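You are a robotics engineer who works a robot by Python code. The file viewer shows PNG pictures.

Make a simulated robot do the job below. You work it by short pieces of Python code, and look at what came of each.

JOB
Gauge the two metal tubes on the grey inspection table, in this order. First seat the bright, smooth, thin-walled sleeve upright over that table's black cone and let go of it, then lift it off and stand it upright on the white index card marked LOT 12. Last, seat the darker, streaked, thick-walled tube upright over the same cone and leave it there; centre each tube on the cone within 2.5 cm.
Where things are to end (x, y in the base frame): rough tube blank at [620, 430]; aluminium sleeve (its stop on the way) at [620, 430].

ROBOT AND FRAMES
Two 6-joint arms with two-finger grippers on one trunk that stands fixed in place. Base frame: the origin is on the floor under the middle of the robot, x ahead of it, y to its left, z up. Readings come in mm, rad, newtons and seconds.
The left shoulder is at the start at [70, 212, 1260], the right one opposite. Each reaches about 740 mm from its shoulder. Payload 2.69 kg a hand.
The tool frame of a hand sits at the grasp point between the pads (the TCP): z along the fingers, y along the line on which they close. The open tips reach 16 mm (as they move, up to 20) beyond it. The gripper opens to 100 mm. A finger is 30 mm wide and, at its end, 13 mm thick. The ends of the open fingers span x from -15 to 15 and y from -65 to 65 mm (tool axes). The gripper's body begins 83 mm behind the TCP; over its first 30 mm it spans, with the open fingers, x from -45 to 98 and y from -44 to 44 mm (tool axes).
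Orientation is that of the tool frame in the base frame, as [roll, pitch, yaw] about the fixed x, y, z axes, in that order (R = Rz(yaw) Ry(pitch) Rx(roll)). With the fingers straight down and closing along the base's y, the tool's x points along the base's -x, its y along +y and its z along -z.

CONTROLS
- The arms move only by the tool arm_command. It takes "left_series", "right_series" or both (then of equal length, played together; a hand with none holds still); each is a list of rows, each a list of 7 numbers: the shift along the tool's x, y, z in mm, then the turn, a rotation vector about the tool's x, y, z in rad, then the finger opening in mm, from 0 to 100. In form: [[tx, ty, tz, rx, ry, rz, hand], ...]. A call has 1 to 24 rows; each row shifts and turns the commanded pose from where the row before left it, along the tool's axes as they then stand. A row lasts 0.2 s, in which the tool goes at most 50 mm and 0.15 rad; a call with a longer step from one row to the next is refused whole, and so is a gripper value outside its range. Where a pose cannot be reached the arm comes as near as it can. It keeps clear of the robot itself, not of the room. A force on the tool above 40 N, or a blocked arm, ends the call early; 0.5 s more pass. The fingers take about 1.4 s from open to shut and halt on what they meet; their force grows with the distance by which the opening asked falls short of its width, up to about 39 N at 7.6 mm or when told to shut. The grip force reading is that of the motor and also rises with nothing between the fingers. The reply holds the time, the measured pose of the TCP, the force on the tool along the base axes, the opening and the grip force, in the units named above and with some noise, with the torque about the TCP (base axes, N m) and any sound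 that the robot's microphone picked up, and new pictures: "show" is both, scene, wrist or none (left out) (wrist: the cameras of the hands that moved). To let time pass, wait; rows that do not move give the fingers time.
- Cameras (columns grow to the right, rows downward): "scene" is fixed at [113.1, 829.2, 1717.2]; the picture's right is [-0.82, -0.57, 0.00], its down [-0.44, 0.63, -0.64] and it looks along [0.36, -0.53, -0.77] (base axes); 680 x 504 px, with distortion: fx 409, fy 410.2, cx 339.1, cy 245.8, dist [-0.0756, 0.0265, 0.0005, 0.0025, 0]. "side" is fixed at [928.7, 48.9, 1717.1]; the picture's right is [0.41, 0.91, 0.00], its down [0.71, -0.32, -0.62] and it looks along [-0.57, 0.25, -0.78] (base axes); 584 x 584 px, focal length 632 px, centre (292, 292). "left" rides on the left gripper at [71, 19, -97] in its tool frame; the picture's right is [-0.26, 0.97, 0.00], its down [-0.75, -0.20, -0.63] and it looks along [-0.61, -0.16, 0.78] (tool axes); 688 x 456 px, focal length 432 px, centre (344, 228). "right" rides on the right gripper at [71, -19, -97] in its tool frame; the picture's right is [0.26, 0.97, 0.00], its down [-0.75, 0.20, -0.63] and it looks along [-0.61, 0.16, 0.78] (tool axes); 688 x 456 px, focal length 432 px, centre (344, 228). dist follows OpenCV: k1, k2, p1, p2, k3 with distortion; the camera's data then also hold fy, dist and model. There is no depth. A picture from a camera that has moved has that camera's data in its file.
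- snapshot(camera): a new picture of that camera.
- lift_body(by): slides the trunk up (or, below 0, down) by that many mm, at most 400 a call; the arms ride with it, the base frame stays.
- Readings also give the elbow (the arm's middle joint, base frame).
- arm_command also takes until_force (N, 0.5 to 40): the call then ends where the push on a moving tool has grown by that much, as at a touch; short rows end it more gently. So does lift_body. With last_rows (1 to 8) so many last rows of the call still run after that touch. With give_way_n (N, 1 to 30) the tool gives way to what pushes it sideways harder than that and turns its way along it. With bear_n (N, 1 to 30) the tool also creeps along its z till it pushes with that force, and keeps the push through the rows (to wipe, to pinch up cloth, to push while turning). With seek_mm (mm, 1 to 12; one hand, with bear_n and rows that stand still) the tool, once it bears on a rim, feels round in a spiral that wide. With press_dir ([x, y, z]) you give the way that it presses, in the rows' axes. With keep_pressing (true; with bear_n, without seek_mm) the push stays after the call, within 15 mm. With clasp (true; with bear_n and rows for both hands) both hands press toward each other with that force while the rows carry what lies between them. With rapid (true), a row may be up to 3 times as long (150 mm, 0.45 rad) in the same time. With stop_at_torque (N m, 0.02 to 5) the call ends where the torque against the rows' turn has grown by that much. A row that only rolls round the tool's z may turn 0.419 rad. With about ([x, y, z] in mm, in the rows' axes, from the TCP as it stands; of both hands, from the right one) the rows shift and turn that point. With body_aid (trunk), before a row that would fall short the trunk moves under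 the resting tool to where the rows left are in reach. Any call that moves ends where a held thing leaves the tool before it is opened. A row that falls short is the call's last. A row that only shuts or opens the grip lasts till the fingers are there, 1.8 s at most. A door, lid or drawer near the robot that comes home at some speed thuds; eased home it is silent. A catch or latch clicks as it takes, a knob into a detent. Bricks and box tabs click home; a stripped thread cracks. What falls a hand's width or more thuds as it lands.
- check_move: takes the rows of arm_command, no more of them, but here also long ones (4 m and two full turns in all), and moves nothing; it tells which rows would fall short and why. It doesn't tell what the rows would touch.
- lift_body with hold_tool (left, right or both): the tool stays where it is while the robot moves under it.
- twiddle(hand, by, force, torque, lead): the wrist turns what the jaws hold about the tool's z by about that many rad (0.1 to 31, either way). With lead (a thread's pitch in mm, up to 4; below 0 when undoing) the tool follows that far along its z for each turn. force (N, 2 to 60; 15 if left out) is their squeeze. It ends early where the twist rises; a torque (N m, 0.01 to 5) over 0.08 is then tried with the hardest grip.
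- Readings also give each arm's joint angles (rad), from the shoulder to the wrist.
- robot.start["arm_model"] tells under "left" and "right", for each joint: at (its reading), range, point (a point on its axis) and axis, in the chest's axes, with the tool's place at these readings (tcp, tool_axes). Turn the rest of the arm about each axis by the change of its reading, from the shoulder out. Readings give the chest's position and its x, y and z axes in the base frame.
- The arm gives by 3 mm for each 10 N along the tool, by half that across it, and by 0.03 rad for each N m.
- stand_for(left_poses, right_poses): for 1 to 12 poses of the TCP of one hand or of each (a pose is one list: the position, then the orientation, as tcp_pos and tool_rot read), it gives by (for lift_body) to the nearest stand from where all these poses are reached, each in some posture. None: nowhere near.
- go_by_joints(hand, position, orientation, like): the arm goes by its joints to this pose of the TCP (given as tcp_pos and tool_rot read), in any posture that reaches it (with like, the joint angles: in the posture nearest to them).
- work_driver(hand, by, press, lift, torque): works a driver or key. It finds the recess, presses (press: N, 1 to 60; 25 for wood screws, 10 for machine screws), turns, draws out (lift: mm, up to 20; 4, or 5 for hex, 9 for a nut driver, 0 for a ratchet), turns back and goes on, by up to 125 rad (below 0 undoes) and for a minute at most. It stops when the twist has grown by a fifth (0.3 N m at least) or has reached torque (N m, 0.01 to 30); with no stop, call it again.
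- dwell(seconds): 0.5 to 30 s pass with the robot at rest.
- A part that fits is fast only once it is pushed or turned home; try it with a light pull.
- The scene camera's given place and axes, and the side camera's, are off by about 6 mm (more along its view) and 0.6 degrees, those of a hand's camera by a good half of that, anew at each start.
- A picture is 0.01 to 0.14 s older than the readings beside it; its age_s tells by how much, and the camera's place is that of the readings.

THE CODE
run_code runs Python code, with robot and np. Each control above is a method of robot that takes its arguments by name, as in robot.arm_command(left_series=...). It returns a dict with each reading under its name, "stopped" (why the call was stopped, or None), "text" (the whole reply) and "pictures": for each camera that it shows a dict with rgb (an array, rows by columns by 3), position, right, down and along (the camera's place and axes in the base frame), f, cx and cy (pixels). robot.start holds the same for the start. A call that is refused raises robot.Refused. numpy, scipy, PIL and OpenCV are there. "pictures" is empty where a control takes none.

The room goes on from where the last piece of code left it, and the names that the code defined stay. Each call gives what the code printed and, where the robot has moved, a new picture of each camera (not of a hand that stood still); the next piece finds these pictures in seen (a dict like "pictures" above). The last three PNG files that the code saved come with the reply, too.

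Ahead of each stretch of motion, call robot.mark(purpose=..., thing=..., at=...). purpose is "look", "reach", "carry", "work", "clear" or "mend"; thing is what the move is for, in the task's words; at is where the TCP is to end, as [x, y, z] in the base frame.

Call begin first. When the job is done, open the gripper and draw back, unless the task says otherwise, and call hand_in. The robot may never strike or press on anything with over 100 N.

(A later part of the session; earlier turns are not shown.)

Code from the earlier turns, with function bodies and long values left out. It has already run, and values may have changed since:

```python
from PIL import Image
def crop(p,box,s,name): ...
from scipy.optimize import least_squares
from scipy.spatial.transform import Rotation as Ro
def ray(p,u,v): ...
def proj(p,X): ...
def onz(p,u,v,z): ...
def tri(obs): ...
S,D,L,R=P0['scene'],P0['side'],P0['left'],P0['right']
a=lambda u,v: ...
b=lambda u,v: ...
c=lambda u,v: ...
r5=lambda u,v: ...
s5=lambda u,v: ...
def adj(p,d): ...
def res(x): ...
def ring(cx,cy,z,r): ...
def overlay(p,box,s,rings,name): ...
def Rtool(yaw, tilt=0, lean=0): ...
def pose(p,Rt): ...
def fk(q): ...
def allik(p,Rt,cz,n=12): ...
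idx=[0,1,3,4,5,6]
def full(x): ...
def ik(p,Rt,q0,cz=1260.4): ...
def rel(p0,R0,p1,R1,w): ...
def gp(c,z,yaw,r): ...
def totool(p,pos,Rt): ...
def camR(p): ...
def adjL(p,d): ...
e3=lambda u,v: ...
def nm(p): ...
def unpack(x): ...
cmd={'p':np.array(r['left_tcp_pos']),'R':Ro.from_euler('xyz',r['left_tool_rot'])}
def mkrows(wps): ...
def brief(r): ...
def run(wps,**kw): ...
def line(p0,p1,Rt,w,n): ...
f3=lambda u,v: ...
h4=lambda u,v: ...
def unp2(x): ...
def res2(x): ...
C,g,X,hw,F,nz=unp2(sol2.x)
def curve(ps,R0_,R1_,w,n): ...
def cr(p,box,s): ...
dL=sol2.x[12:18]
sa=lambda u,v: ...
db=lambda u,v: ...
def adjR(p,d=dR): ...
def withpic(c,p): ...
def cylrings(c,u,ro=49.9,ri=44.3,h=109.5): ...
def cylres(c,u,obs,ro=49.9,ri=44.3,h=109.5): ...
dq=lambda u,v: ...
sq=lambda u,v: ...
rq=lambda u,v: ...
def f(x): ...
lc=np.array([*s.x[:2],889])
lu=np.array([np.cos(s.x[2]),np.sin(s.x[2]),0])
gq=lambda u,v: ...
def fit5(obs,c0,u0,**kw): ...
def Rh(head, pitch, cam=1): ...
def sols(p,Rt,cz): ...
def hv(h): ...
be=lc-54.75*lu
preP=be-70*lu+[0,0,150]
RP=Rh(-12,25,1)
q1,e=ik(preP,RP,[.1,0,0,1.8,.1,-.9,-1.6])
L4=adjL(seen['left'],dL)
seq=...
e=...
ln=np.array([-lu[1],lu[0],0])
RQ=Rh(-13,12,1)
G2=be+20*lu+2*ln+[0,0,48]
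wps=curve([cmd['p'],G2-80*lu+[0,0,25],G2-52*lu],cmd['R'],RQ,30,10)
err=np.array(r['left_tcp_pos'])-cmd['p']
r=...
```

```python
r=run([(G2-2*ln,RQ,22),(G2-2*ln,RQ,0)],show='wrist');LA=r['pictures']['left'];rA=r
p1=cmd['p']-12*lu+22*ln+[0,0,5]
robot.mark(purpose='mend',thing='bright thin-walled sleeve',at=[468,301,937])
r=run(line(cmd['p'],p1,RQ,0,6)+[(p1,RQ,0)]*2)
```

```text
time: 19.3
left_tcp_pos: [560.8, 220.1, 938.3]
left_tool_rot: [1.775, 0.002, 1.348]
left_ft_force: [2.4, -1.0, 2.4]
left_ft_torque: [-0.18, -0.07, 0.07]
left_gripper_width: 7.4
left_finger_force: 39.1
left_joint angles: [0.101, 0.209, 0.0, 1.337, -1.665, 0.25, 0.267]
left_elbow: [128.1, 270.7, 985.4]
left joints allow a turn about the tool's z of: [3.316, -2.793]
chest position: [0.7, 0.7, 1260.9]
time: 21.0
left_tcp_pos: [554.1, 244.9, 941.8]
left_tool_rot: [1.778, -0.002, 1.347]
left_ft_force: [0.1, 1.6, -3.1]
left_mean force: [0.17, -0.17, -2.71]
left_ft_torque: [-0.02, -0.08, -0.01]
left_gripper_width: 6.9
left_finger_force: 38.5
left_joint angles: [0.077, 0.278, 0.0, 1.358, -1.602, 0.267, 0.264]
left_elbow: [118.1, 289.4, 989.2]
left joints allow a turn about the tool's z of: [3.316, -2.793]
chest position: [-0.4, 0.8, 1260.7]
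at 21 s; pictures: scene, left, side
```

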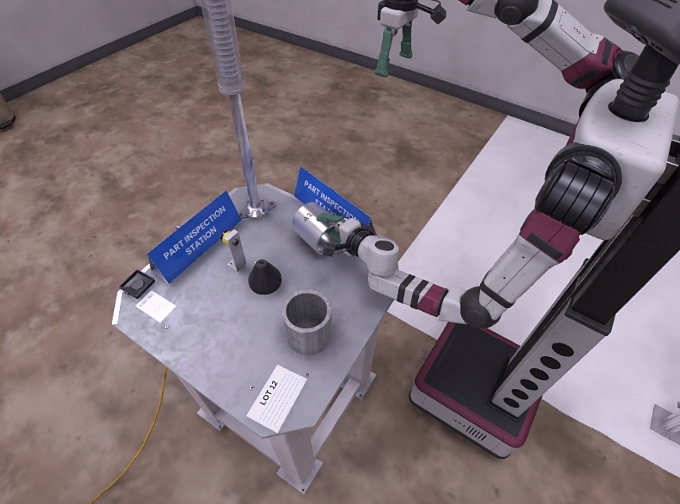

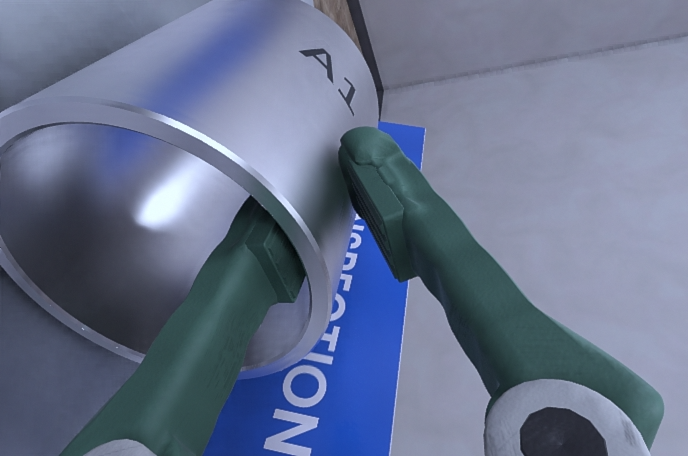

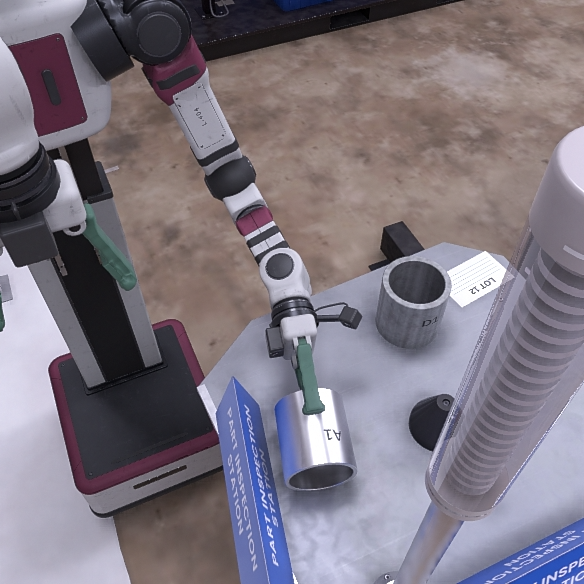

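```python
LB=seen['left'];rB=r
Image.fromarray(cr(LA,(0,0,460,400),3)).save('a.png');Image.fromarray(cr(LB,(0,0,460,400),3)).save('b.png')
```

```text
at 21 s; pictures: a.png, b.png
```

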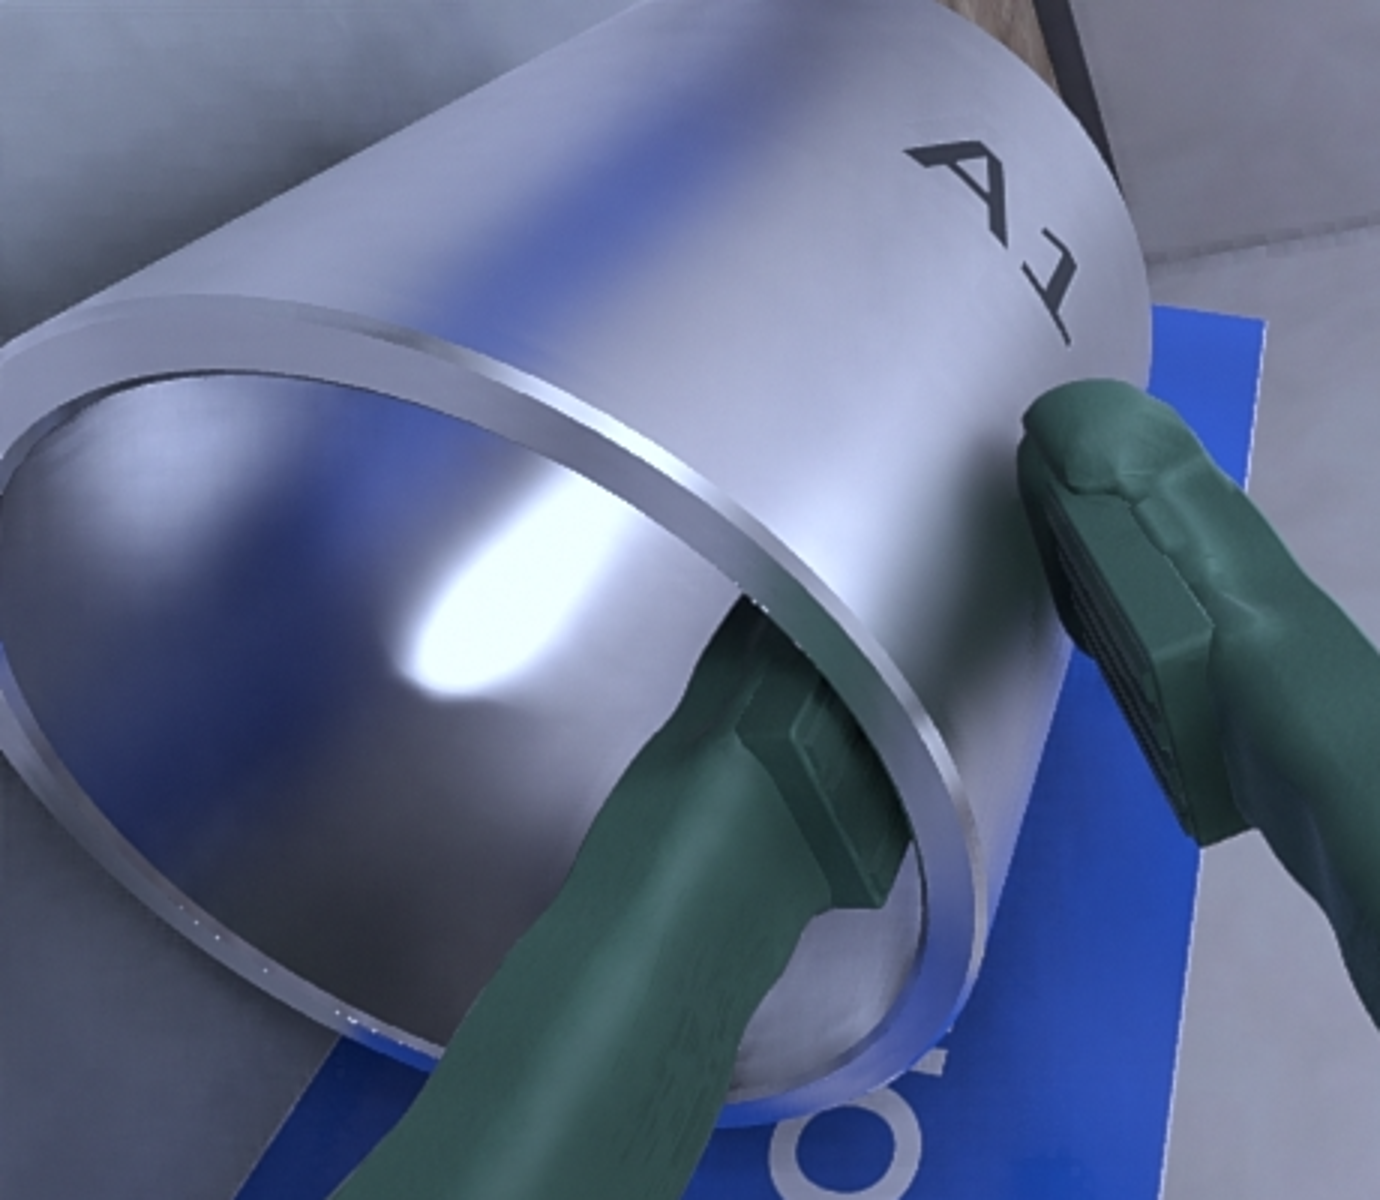

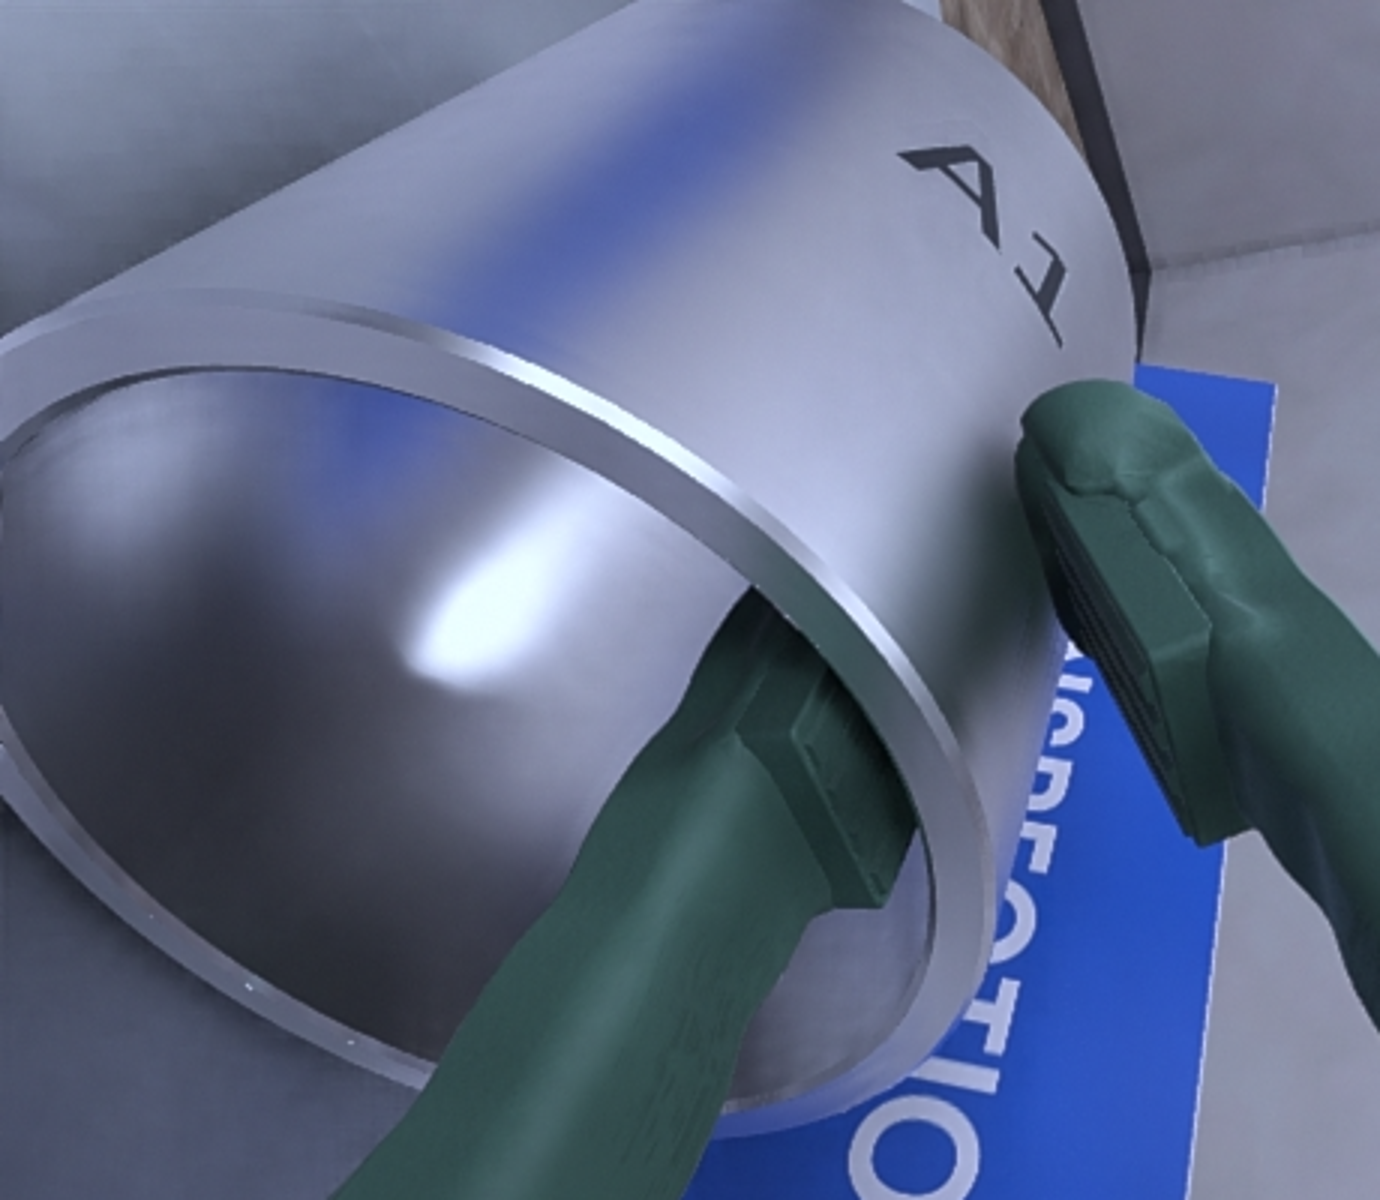

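```python
RQ2=Rh(-10,12,1);p2=np.array([468,300,938.])
wps=curve([cmd['p'],[520,268,942],[478,294,941],p2],cmd['R'],RQ2,0,12)+[(p2,RQ2,0)]*2
print(robot.check_move(left_series=mkrows(wps))['text'])
robot.mark(purpose='mend',thing='bright thin-walled sleeve',at=p2.tolist())
r=run(wps)
```

```text
every row is in reach
time: 24.5
left_tcp_pos: [467.9, 301.4, 939.9]
left_tool_rot: [1.779, -0.001, 1.396]
left_ft_force: [0.2, 0.1, 2.3]
left_mean force: [0.53, -0.52, -0.15]
left_ft_torque: [-0.09, -0.29, -0.03]
left_gripper_width: 6.9
left_finger_force: 38.8
left_joint angles: [-0.206, 0.377, 0.0, 1.581, -1.304, 0.229, 0.066]
left_elbow: [34.3, 318.8, 997.8]
left joints allow a turn about the tool's z of: [2.967, -2.967]
chest position: [-0.3, 0.0, 1260.7]
at 24 s; pictures: scene, left, side
```

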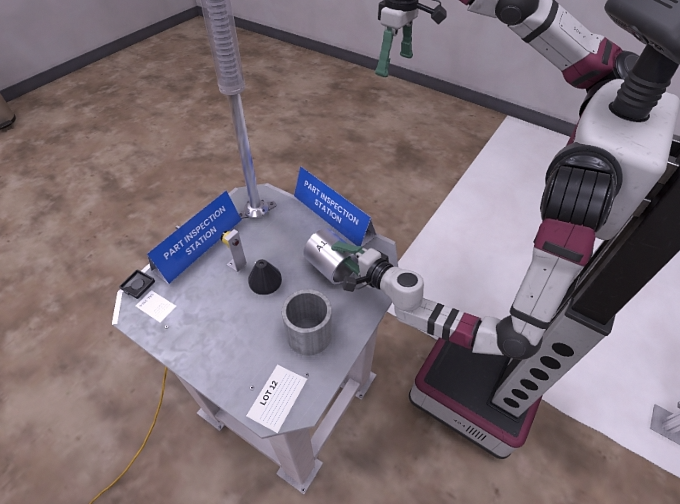

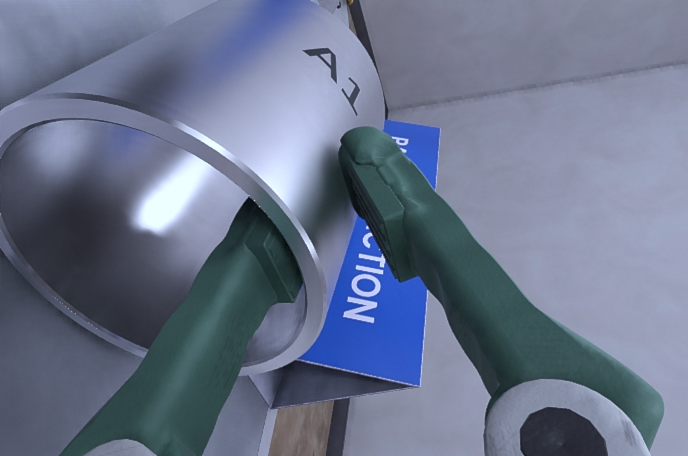

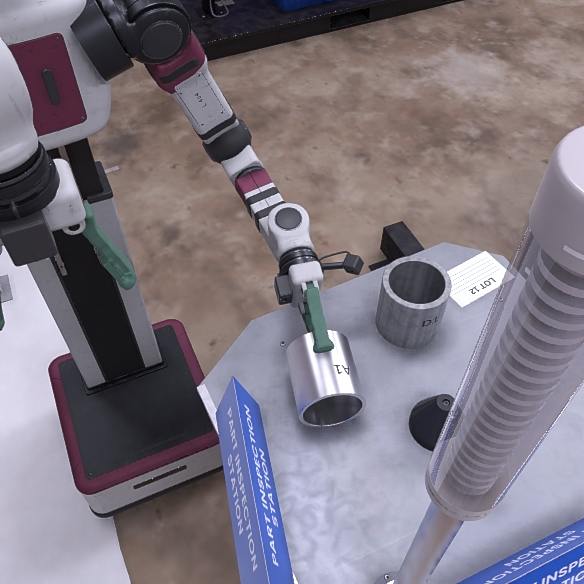

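```python
robot.mark(purpose='mend',thing='bright thin-walled sleeve',at=p2.tolist())
r=run([(p2,RQ2,22)],show='wrist');La=r['pictures']['left']
robot.dwell(seconds=1.0)
Lb=robot.snapshot(camera='left')['pictures']['left']
Image.fromarray(np.hstack([cr(La,(0,0,460,400),2),cr(Lb,(0,0,460,400),2)])).save('a.png',compress_level=1)
```

```text
time: 25.8
left_tcp_pos: [469.2, 300.6, 936.8]
left_tool_rot: [1.781, -0.001, 1.396]
left_ft_force: [0.8, 0.0, -0.1]
left_mean force: [-0.06, -0.03, 0.77]
left_ft_torque: [-0.02, -0.01, 0.01]
left_gripper_width: 21.8
left_finger_force: 0.1
left_joint angles: [-0.206, 0.374, 0.0, 1.576, -1.288, 0.23, 0.047]
left_elbow: [33.5, 317.2, 992.1]
left joints allow a turn about the tool's z of: [2.967, -2.967]
chest position: [0.1, 0.3, 1260.7]
at 27 s; pictures: scene, left, side, a.png
```

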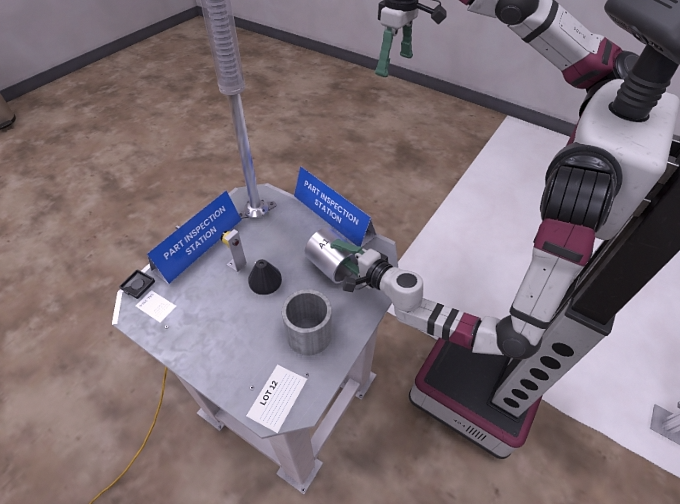

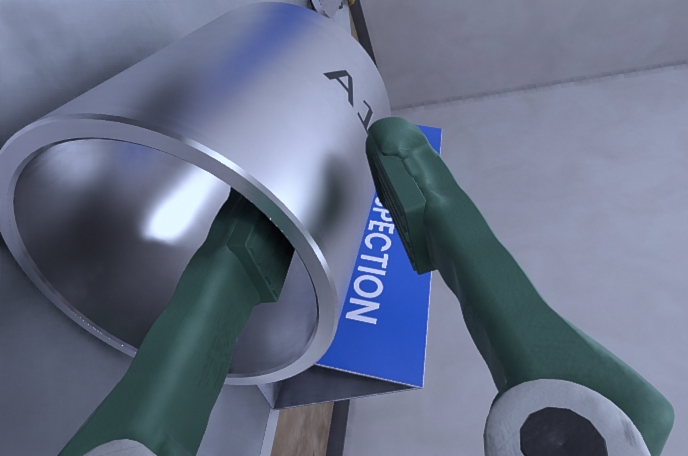

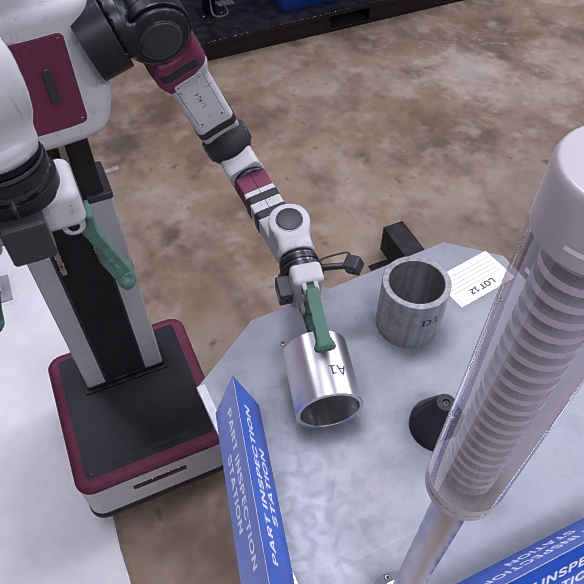

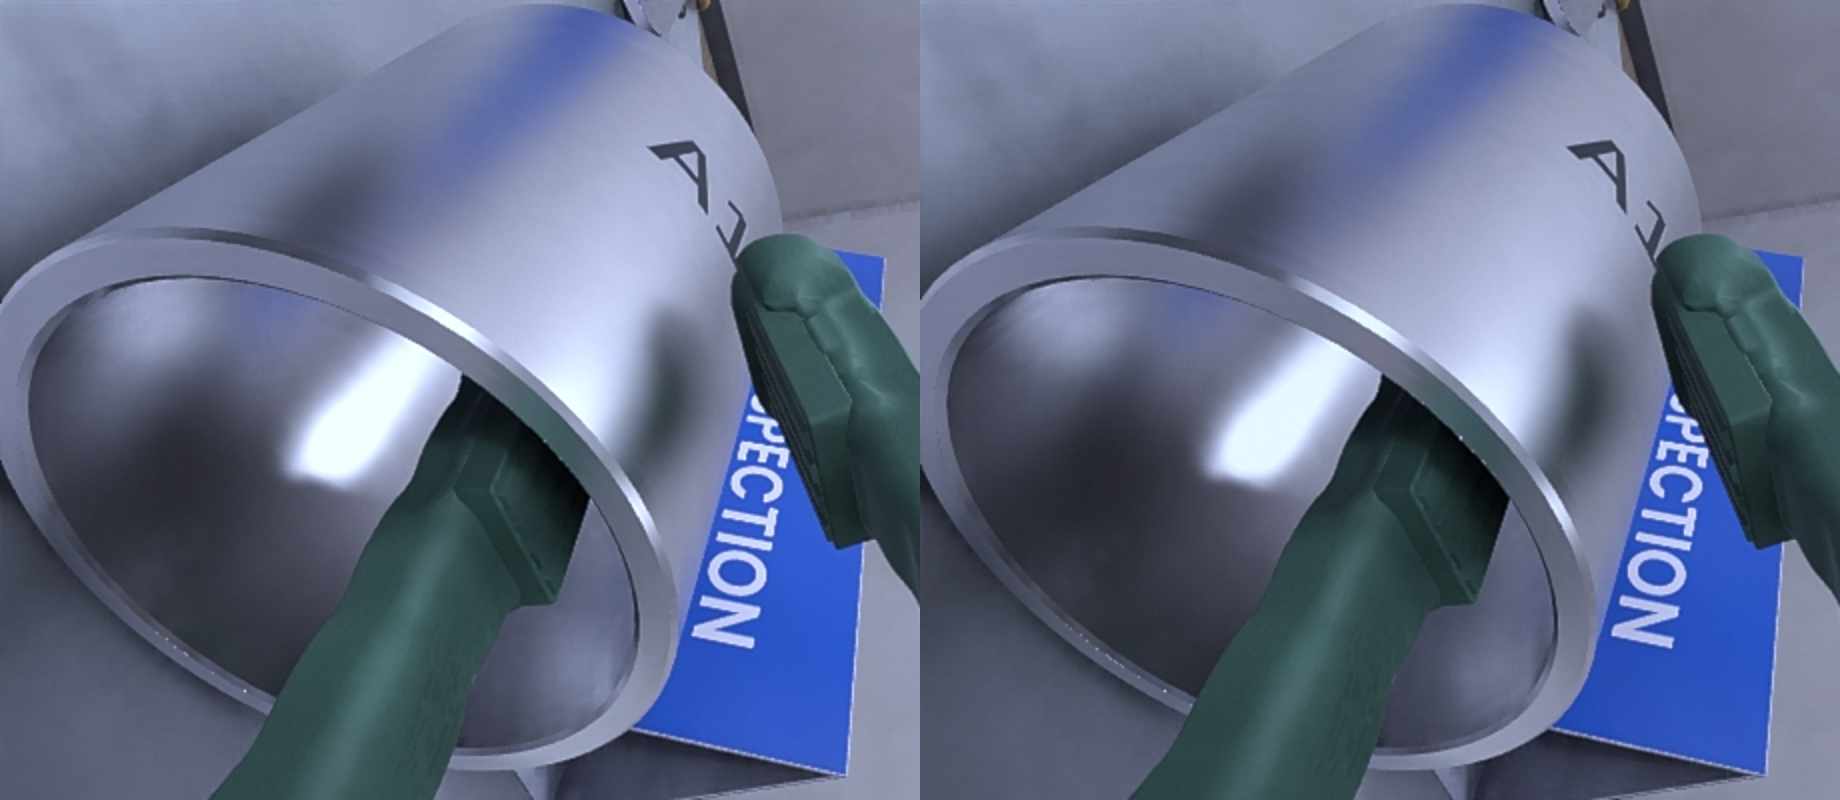

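```python
RS=Rh(-25,45,1)
def tcp_for_tip(t,Rt): return np.array(t,float)-Rt.apply([0,-57,10])
Thi=tcp_for_tip([655,66,975],RS);Tlo=tcp_for_tip([655,66,872],RS);Tend=tcp_for_tip([658,131,872],RS)
q=np.array(r['left_joint angles'])
out=p2-52*hv(-10)
w1=line(cmd['p'],out,RQ2,26,5)
w2=curve([out,out+[5,-8,55],[490,235,1030],[600,120,1040],Thi],RQ2,RS,100,14)
w2=[(p,Rt,26 if i<2 else 100) for i,(p,Rt,w) in enumerate(w2)]
for p,Rt,w in w1+w2+[(Tlo,RS,100),(Tend,RS,100)]:
    q,e=ik(np.array(p),Rt,q,1261);print(np.round(p),q[idx].round(2),round(e,1),'tip',(p+Rt.apply([0,-w/2-7,10])).round())
print(robot.check_move(left_series=mkrows(w1+w2+[(Tlo,RS,100),(Tend,RS,100)]))['text'])
```

```text
[463. 301. 938.] [-0.22  0.37  1.59 -1.3   0.23  0.06] 0.0 tip [469. 300. 916.]
[450. 303. 938.] [-0.26  0.38  1.63 -1.26  0.23  0.02] 0.0 tip [456. 302. 916.]
[434. 306. 938.] [-0.31  0.38  1.66 -1.2   0.23 -0.04] 0.0 tip [440. 305. 916.]
[422. 308. 938.] [-0.36  0.38  1.69 -1.15  0.23 -0.09] 0.0 tip [427. 307. 916.]
[417. 309. 938.] [-0.37  0.38  1.71 -1.13  0.23 -0.11] 0.0 tip [422. 308. 916.]
[417. 309. 944.] [-0.37  0.41  1.73 -1.2   0.22 -0.01] 0.0 tip [422. 308. 923.]
[418. 308. 963.] [-0.38  0.52  1.79 -1.45  0.2   0.35] 0.0 tip [423. 307. 941.]
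[420. 303. 987.] [-0.35  0.81  1.96 -2.25  0.21  1.45] 0.0 tip [415. 305. 929.]
[ 431.  291. 1006.] [-0.28  0.92  2.09 -2.52  0.39  1.83] 0.0 tip [423. 294. 949.]
[ 461.  263. 1022.] [-0.11  0.83  2.1  -2.47  0.64  1.75] 0.0 tip [450. 267. 965.]
[ 496.  229. 1031.] [ 0.08  0.67  2.06 -2.48  0.88  1.65] 0.0 tip [482. 234. 975.]
[ 528.  195. 1035.] [ 0.24  0.51  1.98 -2.54  1.07  1.56] 0.0 tip [511. 201. 981.]
[ 560.  159. 1039.] [ 0.39  0.38  1.86 -2.62  1.2   1.49] 0.0 tip [540. 167. 985.]
[ 592.  127. 1040.] [ 0.53  0.28  1.7  -2.68  1.25  1.44] 0.0 tip [569. 137. 988.]
[ 622.  101. 1038.] [ 0.66  0.21  1.5  -2.73  1.25  1.4 ] 0.0 tip [597. 112. 988.]
[ 648.   80. 1033.] [ 0.77  0.17  1.29 -2.74  1.2   1.36] 0.0 tip [621.  92. 984.]
[ 668.   64. 1028.] [ 0.87  0.15  1.1  -2.74  1.14  1.33] 0.0 tip [639.  78. 979.]
[ 681.   55. 1024.] [ 0.95  0.14  0.95 -2.74  1.08  1.31] 0.0 tip [651.  69. 976.]
[ 685.   52. 1022.] [ 0.97  0.14  0.89 -2.73  1.06  1.3 ] 0.0 tip [655.  66. 975.]
[685.  52. 919.] [ 0.98  0.09  0.4  -2.59  0.61  1.05] 0.0 tip [655.  66. 872.]
[688. 117. 919.] [ 0.91  0.2   0.47 -2.44  0.68  0.91] 0.0 tip [658. 131. 872.]
left hand would fall short: row 8 (row 8: the arm can't take that pose from this posture; short by 6.0 mm and 0.017 rad; another posture of the arm reaches the last pose; with body_aid the robot looks for a place from which the rows are in reach)
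at 27 s; pictures: scene, side
```

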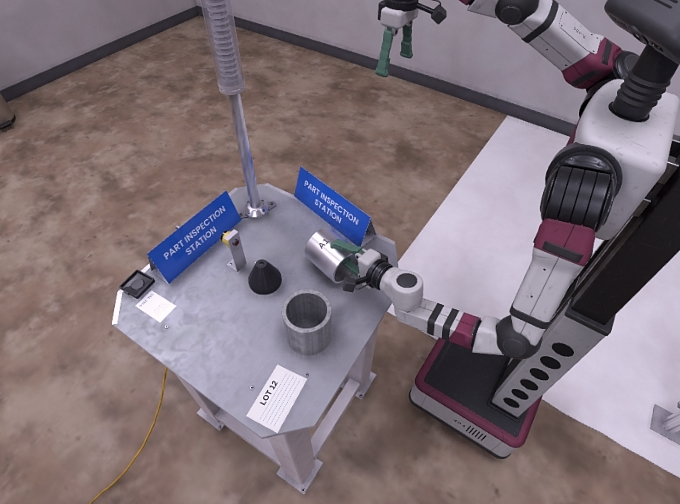

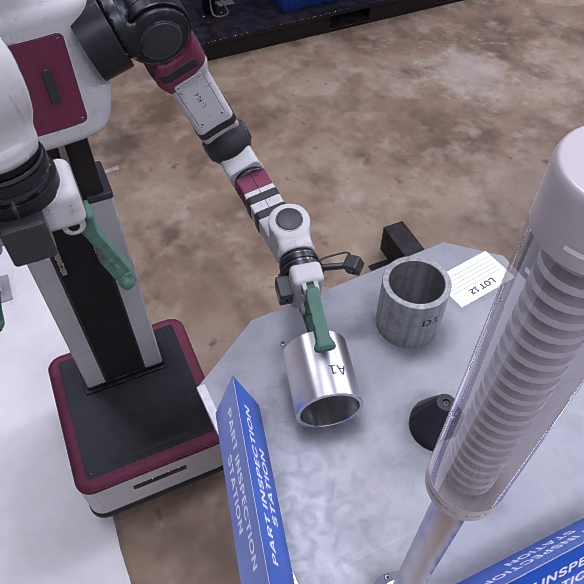

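```python
RS=Rh(-24,43,1)
Thi=tcp_for_tip([647,68,975],RS);Tlo=tcp_for_tip([647,68,874],RS);Tend=tcp_for_tip([650,131,874],RS)
Rm_=Rh(-18,30,1);pm=out+[4,-8,62]
w2=[(out+(pm-out)*t,RQ2*Ro.from_rotvec((RQ2.inv()*Rm_).as_rotvec()*s_),26) for t,s_ in((.06,.15),(.2,.38),(.42,.6),(.7,.82),(1,1))]
w3=curve([pm,[450,272,1028],[520,205,1040],[600,120,1038],Thi],Rm_,RS,100,13)[1:]
w3=[(p,Rt,26 if i<2 else 100) for i,(p,Rt,w) in enumerate(w3)]
wps=w1+w2+w3
q=np.array(r['left_joint angles'])
for p,Rt,w in wps+[(Tlo,RS,100),(Tend,RS,100)]:
    q,e=ik(np.array(p),Rt,q,1261);print(np.round(p),q[idx].round(2),round(e,1),'tip',(p+Rt.apply([0,-w/2-7,10])).round())
t=robot.check_move(left_series=mkrows(wps+[(Tlo,RS,100),(Tend,RS,100)]))['text'];print(t)
if t.startswith('every row'):
    robot.mark(purpose='mend',thing='blue sign that the sleeve pushed',at=Tend.tolist())
    r=run(wps);print('err',np.array(r['left_tcp_pos'])-cmd['p'])
```

```text
[463. 301. 938.] [-0.22  0.37  1.59 -1.3   0.23  0.06] 0.0 tip [469. 300. 916.]
[450. 303. 938.] [-0.26  0.38  1.63 -1.26  0.23  0.02] 0.0 tip [456. 302. 916.]
[434. 306. 938.] [-0.31  0.38  1.66 -1.2   0.23 -0.04] 0.0 tip [440. 305. 916.]
[422. 308. 938.] [-0.36  0.38  1.69 -1.15  0.23 -0.09] 0.0 tip [427. 307. 916.]
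[417. 309. 938.] [-0.37  0.38  1.71 -1.13  0.23 -0.11] 0.0 tip [422. 308. 916.]
[417. 309. 942.] [-0.37  0.46  1.73 -1.33  0.23  0.16] 0.0 tip [422. 308. 920.]
[418. 307. 950.] [-0.36  0.62  1.79 -1.68  0.26  0.66] 0.0 tip [421. 307. 928.]
[418. 306. 964.] [-0.33  0.79  1.88 -1.99  0.33  1.14] 0.0 tip [420. 305. 942.]
[420. 303. 981.] [-0.29  0.93  1.97 -2.13  0.43  1.44] 0.0 tip [420. 304. 959.]
[ 421.  301. 1000.] [-0.25  1.05  2.03 -2.15  0.52  1.59] 0.0 tip [420. 301. 978.]
[ 432.  289. 1015.] [-0.17  1.05  2.07 -2.19  0.63  1.67] 0.0 tip [431. 290. 992.]
[ 448.  274. 1027.] [-0.07  1.    2.09 -2.22  0.77  1.7 ] 0.0 tip [ 446.  275. 1005.]
[ 470.  253. 1034.] [ 0.06  0.88  2.07 -2.26  0.94  1.67] 0.0 tip [449. 261. 980.]
[ 498.  226. 1039.] [ 0.21  0.72  2.01 -2.34  1.11  1.62] 0.0 tip [476. 234. 986.]
[ 529.  196. 1040.] [ 0.33  0.56  1.93 -2.44  1.23  1.55] 0.0 tip [506. 205. 988.]
[ 559.  163. 1039.] [ 0.45  0.42  1.82 -2.54  1.3   1.49] 0.0 tip [534. 173. 988.]
[ 588.  132. 1039.] [ 0.55  0.3   1.68 -2.64  1.31  1.44] 0.0 tip [562. 142. 988.]
[ 616.  105. 1037.] [ 0.65  0.23  1.52 -2.7   1.28  1.4 ] 0.0 tip [589. 117. 987.]
[ 640.   84. 1032.] [ 0.75  0.18  1.34 -2.74  1.22  1.37] 0.0 tip [613.  96. 983.]
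[ 660.   68. 1028.] [ 0.83  0.15  1.18 -2.75  1.16  1.35] 0.0 tip [631.  80. 979.]
[ 672.   58. 1025.] [ 0.88  0.14  1.07 -2.76  1.1   1.34] 0.0 tip [643.  71. 976.]
[ 676.   55. 1024.] [ 0.9   0.13  1.02 -2.76  1.08  1.33] 0.0 tip [647.  68. 975.]
[676.  55. 923.] [ 0.86  0.08  0.65 -2.68  0.7   1.15] 0.0 tip [647.  68. 874.]
[679. 118. 923.] [ 0.81  0.2   0.67 -2.5   0.73  1.  ] 0.0 tip [650. 131. 874.]
every row is in reach
time: 31.7
left_tcp_pos: [675.6, 56.3, 1022.4]
left_tool_rot: [2.326, -0.004, 1.153]
left_ft_force: [-0.3, -0.4, -0.3]
left_ft_torque: [-0.01, 0.01, -0.01]
left_gripper_width: 99.6
left_finger_force: 0.0
left_joint angles: [0.902, 0.134, 0.0, 1.021, -2.758, 1.087, 1.33]
left_elbow: [324.8, 211.1, 1105.5]
left joints allow a turn about the tool's z of: [4.189, -1.571]
chest position: [0.9, 0.1, 1260.4]
err [-0.2318322   1.13675875 -1.10714459]
at 32 s; pictures: scene, left, side
```

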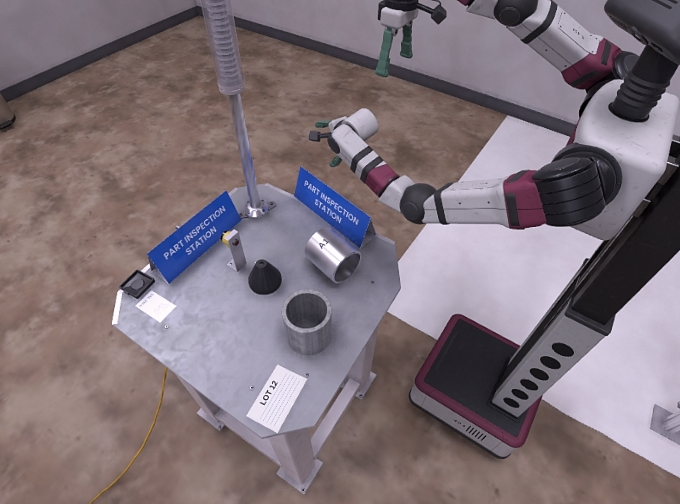

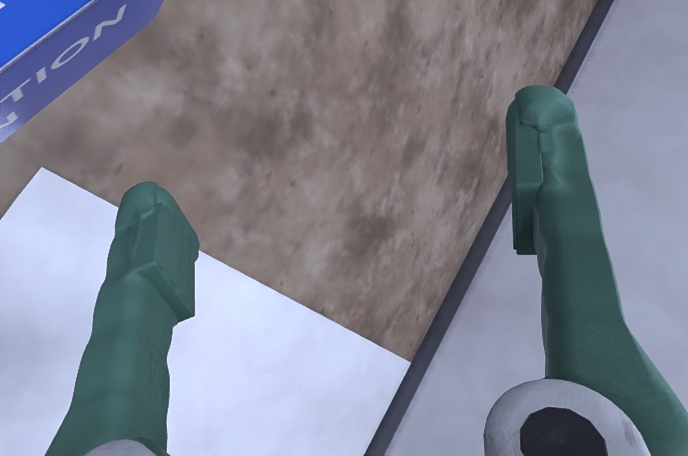

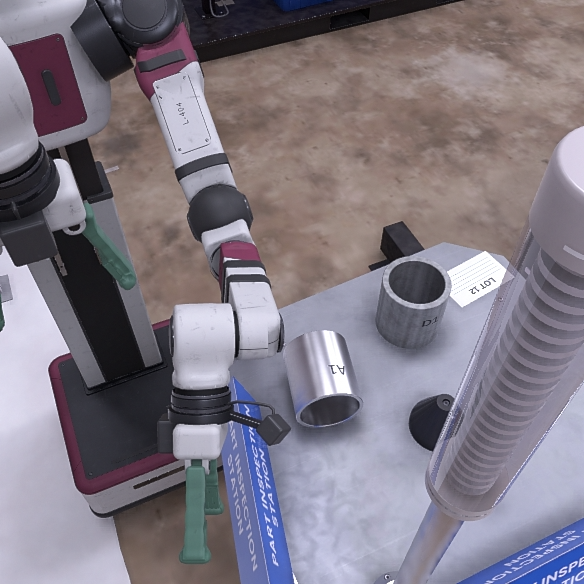

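```python
RS2=Rh(-17,44,1);RS3=Rh(-14,44,1)
Tlo=tcp_for_tip([647,72,879],RS);Tmid=tcp_for_tip([650,118,880],RS2);Tend=tcp_for_tip([650,132,880],RS3)
wps=line(cmd['p'],Tlo,RS,100,7)+curve([Tlo,Tmid],RS,RS2,100,12)
t=robot.check_move(left_series=mkrows(wps+[(Tend,RS3,100),(Tend+[0,-15,0],RS3,100),(Tend+[-20,-15,100],Rh(-22,48,1),100)]))['text'];print(t)
if t.startswith('every row'):
    robot.mark(purpose='mend',thing='blue sign that the sleeve pushed',at=Tend.tolist())
    r=run(wps);print('err',np.array(r['left_tcp_pos'])-cmd['p'])
    R3=robot.snapshot(camera='right')['pictures']['right']
    Image.fromarray(np.hstack([cr(R,(340,0,600,280),3),cr(R3,(340,0,600,280),3)])).save('a.png')
```

```text
every row is in reach
time: 35.6
left_tcp_pos: [680.8, 110.8, 928.0]
left_tool_rot: [2.338, 0.0, 1.271]
left_ft_force: [-0.2, 0.0, 0.4]
left_ft_torque: [-0.03, 0.02, -0.01]
left_gripper_width: 99.6
left_finger_force: 0.0
left_joint angles: [0.817, 0.166, 0.0, 0.771, -2.731, 0.782, 1.283]
left_elbow: [308.8, 225.5, 1088.3]
left joints allow a turn about the tool's z of: [4.189, -1.745]
chest position: [0.8, -0.1, 1260.5]
err [-0.18631017  2.27346573  0.05104768]
at 36 s; pictures: scene, left, side, a.png
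```

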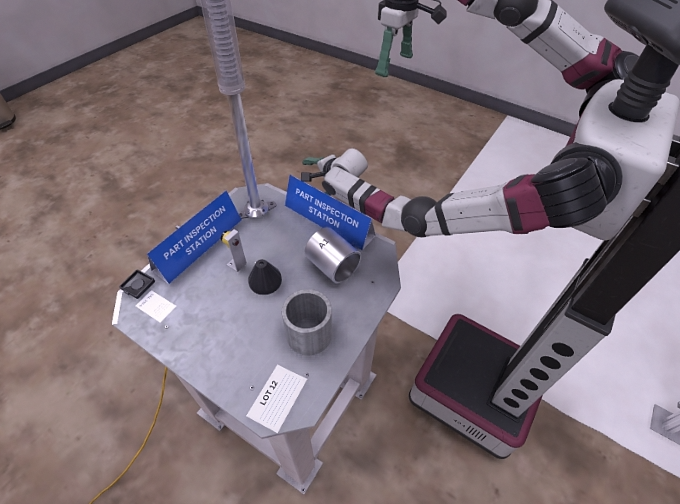

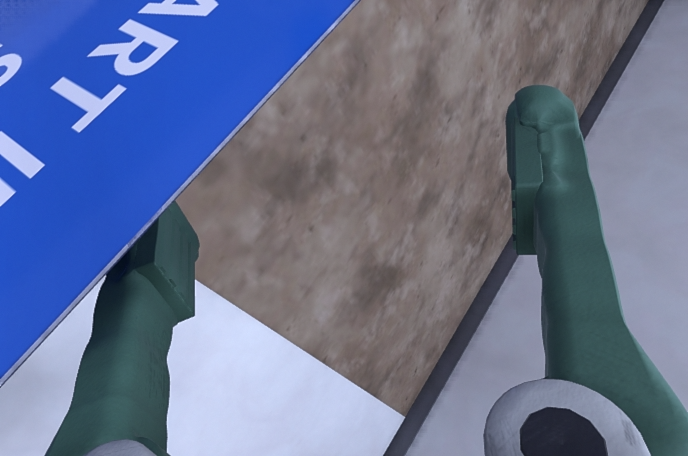

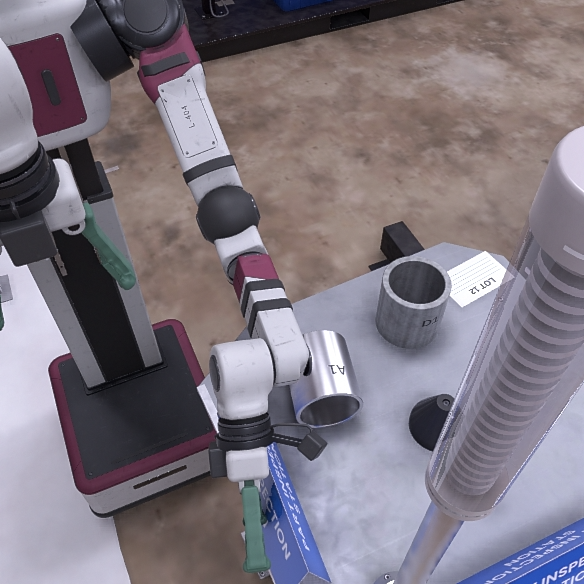

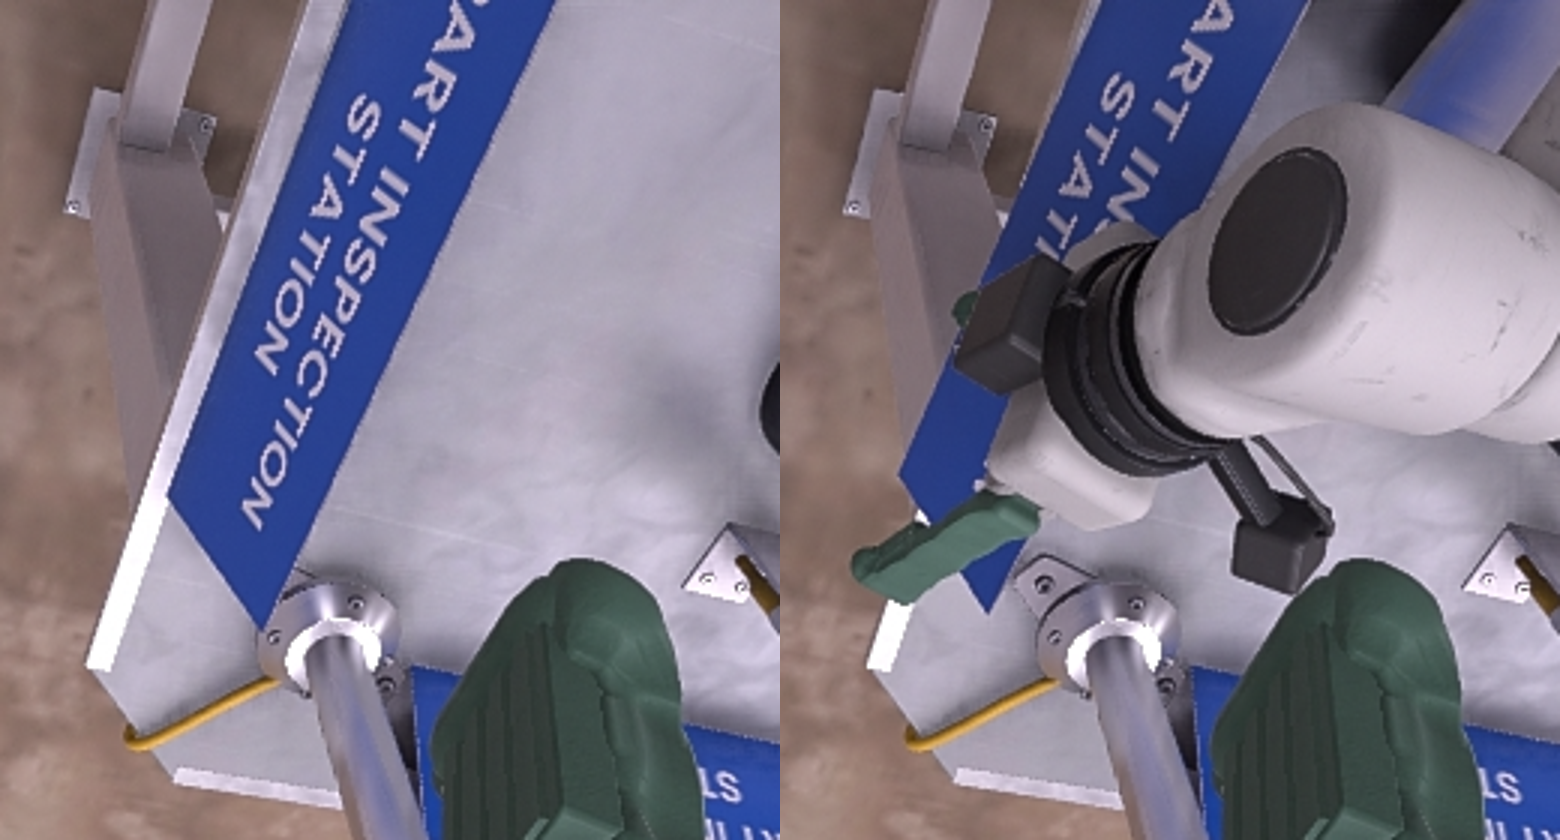

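```python
Lb_=adjL(Lb,dL);bq=lambda u,v:(Lb_,(u-920)/2-.5,v/2-.5)
obs=[('bi',*bq(948,400)),('bi',*bq(1120,277)),('bi',*bq(1380,372)),('bi',*bq(1553,620)),('bi',*bq(1080,635)),('bi',*bq(1400,747)),('bo',*bq(1090,227)),('bo',*bq(1600,610)),('bo',*bq(1420,771)),('to',*bq(1470,3)),('to',*bq(1698,215)),('to',*bq(1620,65)),('sil',*bq(1200,122)),('sil',*bq(1634,520))]
def f(x): return cylres(np.array([x[0],x[1],x[3]]),hv(x[2]-100),obs)
s=least_squares(f,[500,292,90,889],diff_step=1e-4,loss='soft_l1');print(s.x,s.fun.round(1))
lc2=np.array([s.x[0],s.x[1],889]);lh=s.x[2]-100
overlay(withpic(C['D'],seen['side']),(260,310,390,450),6,cylrings(lc2,hv(lh)),'a.png')
overlay(withpic(C['S'],seen['scene']),(290,215,380,295),9,cylrings(lc2,hv(lh)),'b.png')
overlay(Lb_,(0,0,460,400),2,cylrings(lc2,hv(lh)),'c.png')
```

```text
[500.56836941 290.98403859  86.74475859 889.54820235] [ 0.7 -0.   0.1  0.4 -0.7  0.5 -0.1 -0.5 -0.2  0.1  0.6 -0.2  0.2  0.4]
at 36 s; pictures: a.png, b.png, c.png
```

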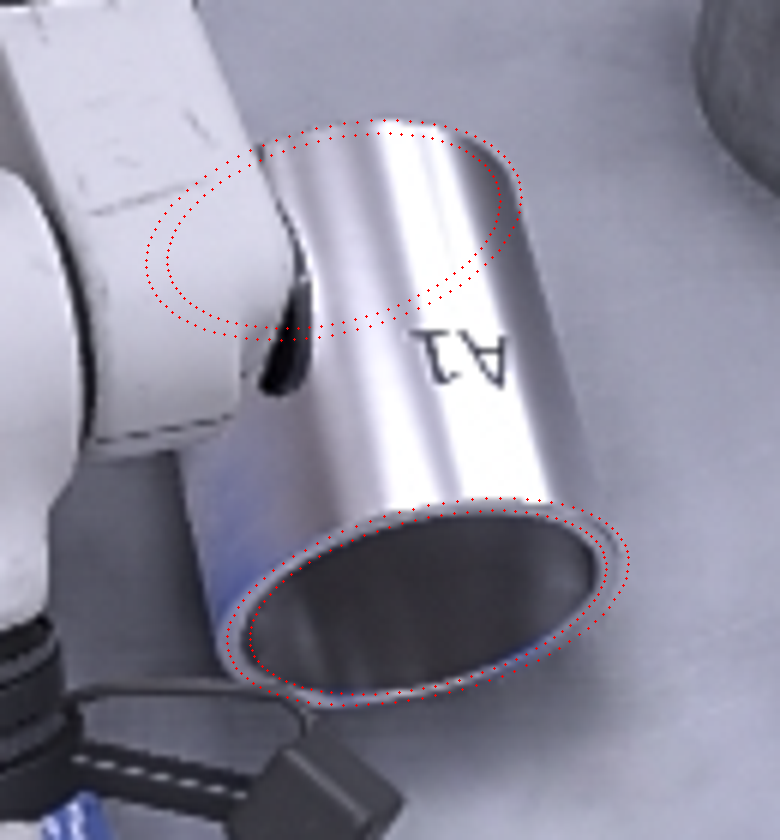

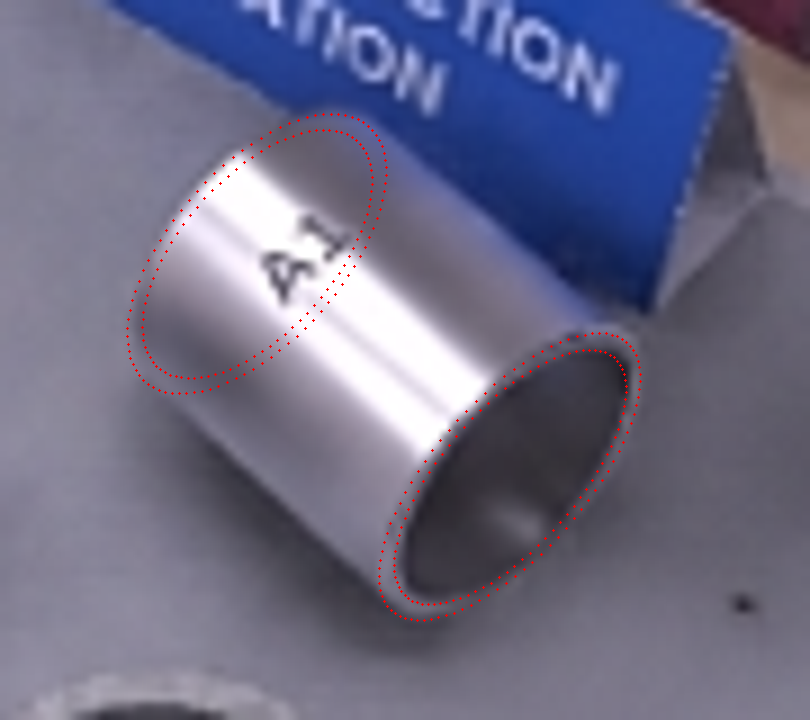

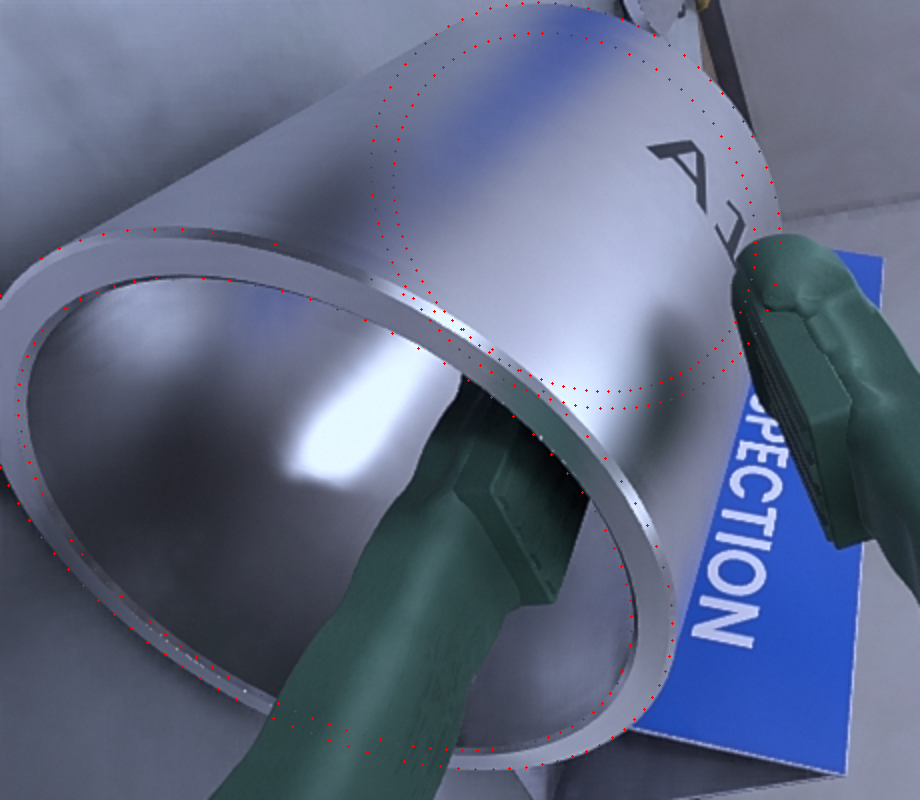

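```python
Tend=tcp_for_tip([650,130.5,880],RS3);Ru=Rh(-22,48,1);up=Tend+[-15,-14,105]
wA=curve([cmd['p'],Tend],cmd['R'],RS3,100,4)+curve([Tend,Tend+[0,-12,8],Tend+[-5,-16,50],up],RS3,Ru,100,7)
lc2=np.array([500.6,290.3,889]);lh=-13.2
RT0=Rtool(180+lh,0);RT=Rtool(180+lh,-11)
GT=lc2+4*hv(lh)-RT.apply([0,0,11])
pT=GT+[0,0,62]
wB=curve([up,[590,200,1025],[520,275,1000],pT],Ru,RT0,100,19)
print(np.abs(np.array(mkrows(wA+wB))).max(0), max(np.linalg.norm(x[3:6]) for x in mkrows(wA+wB)))
t=robot.check_move(left_series=mkrows(wA[1::2]+wB[::2]+[(GT,RT,100)]))['text'];print(t)
print('lowest tip', [round(min((p+Rt.apply([0,s_*62,14]))[2] for s_ in(1,-1))) for p,Rt,w in wB])
if t.startswith('every row'):
    r=run(wA)
    if not r['stopped']:
        robot.mark(purpose='mend',thing='bright thin-walled sleeve',at=GT.tolist())
        r=run(wB);print('err',np.array(r['left_tcp_pos'])-cmd['p'])
        L5=adjL(robot.snapshot(camera='left')['pictures']['left'],dL)
        overlay(L5,(100,0,600,400),3,cylrings(lc2,hv(lh)),'a.png')
```

```text
[1.01639353e+01 2.23071200e+01 2.07763786e+01 4.98817397e-02
 4.27538217e-02 1.11377513e-01 1.00000000e+02] 0.12930981287697207
every row is in reach
lowest tip [981, 982, 982, 983, 984, 985, 986, 987, 988, 988, 988, 986, 983, 980, 973, 963, 955, 950, 948]
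time: 38.1
left_tcp_pos: [667.5, 108.4, 1033.0]
left_tool_rot: [2.413, -0.005, 1.188]
left_ft_force: [-0.4, -1.2, -0.7]
left_ft_torque: [-0.01, 0.02, 0.0]
left_gripper_width: 99.6
left_finger_force: 0.2
left_joint angles: [0.894, 0.244, 0.0, 1.098, -2.7, 1.25, 1.351]
left_elbow: [325.3, 240.6, 1111.5]
left joints allow a turn about the tool's z of: [4.363, -1.571]
chest position: [0.8, 0.1, 1260.4]
time: 42.4
left_tcp_pos: [507.3, 291.6, 963.1]
left_tool_rot: [-3.141, 0.006, -0.233]
left_ft_force: [-0.1, -0.2, -0.2]
left_ft_torque: [0.0, 0.01, -0.02]
left_gripper_width: 99.6
left_finger_force: 0.0
left_joint angles: [0.696, 0.56, 0.0, 1.244, -2.606, 1.963, -0.201]
left_elbow: [280.8, 339.3, 1102.3]
left joints allow a turn about the tool's z of: [2.793, -3.142]
chest position: [1.1, 0.1, 1260.4]
err [0.76224065 2.69268888 1.30210098]
at 42 s; pictures: scene, left, side, a.png
```

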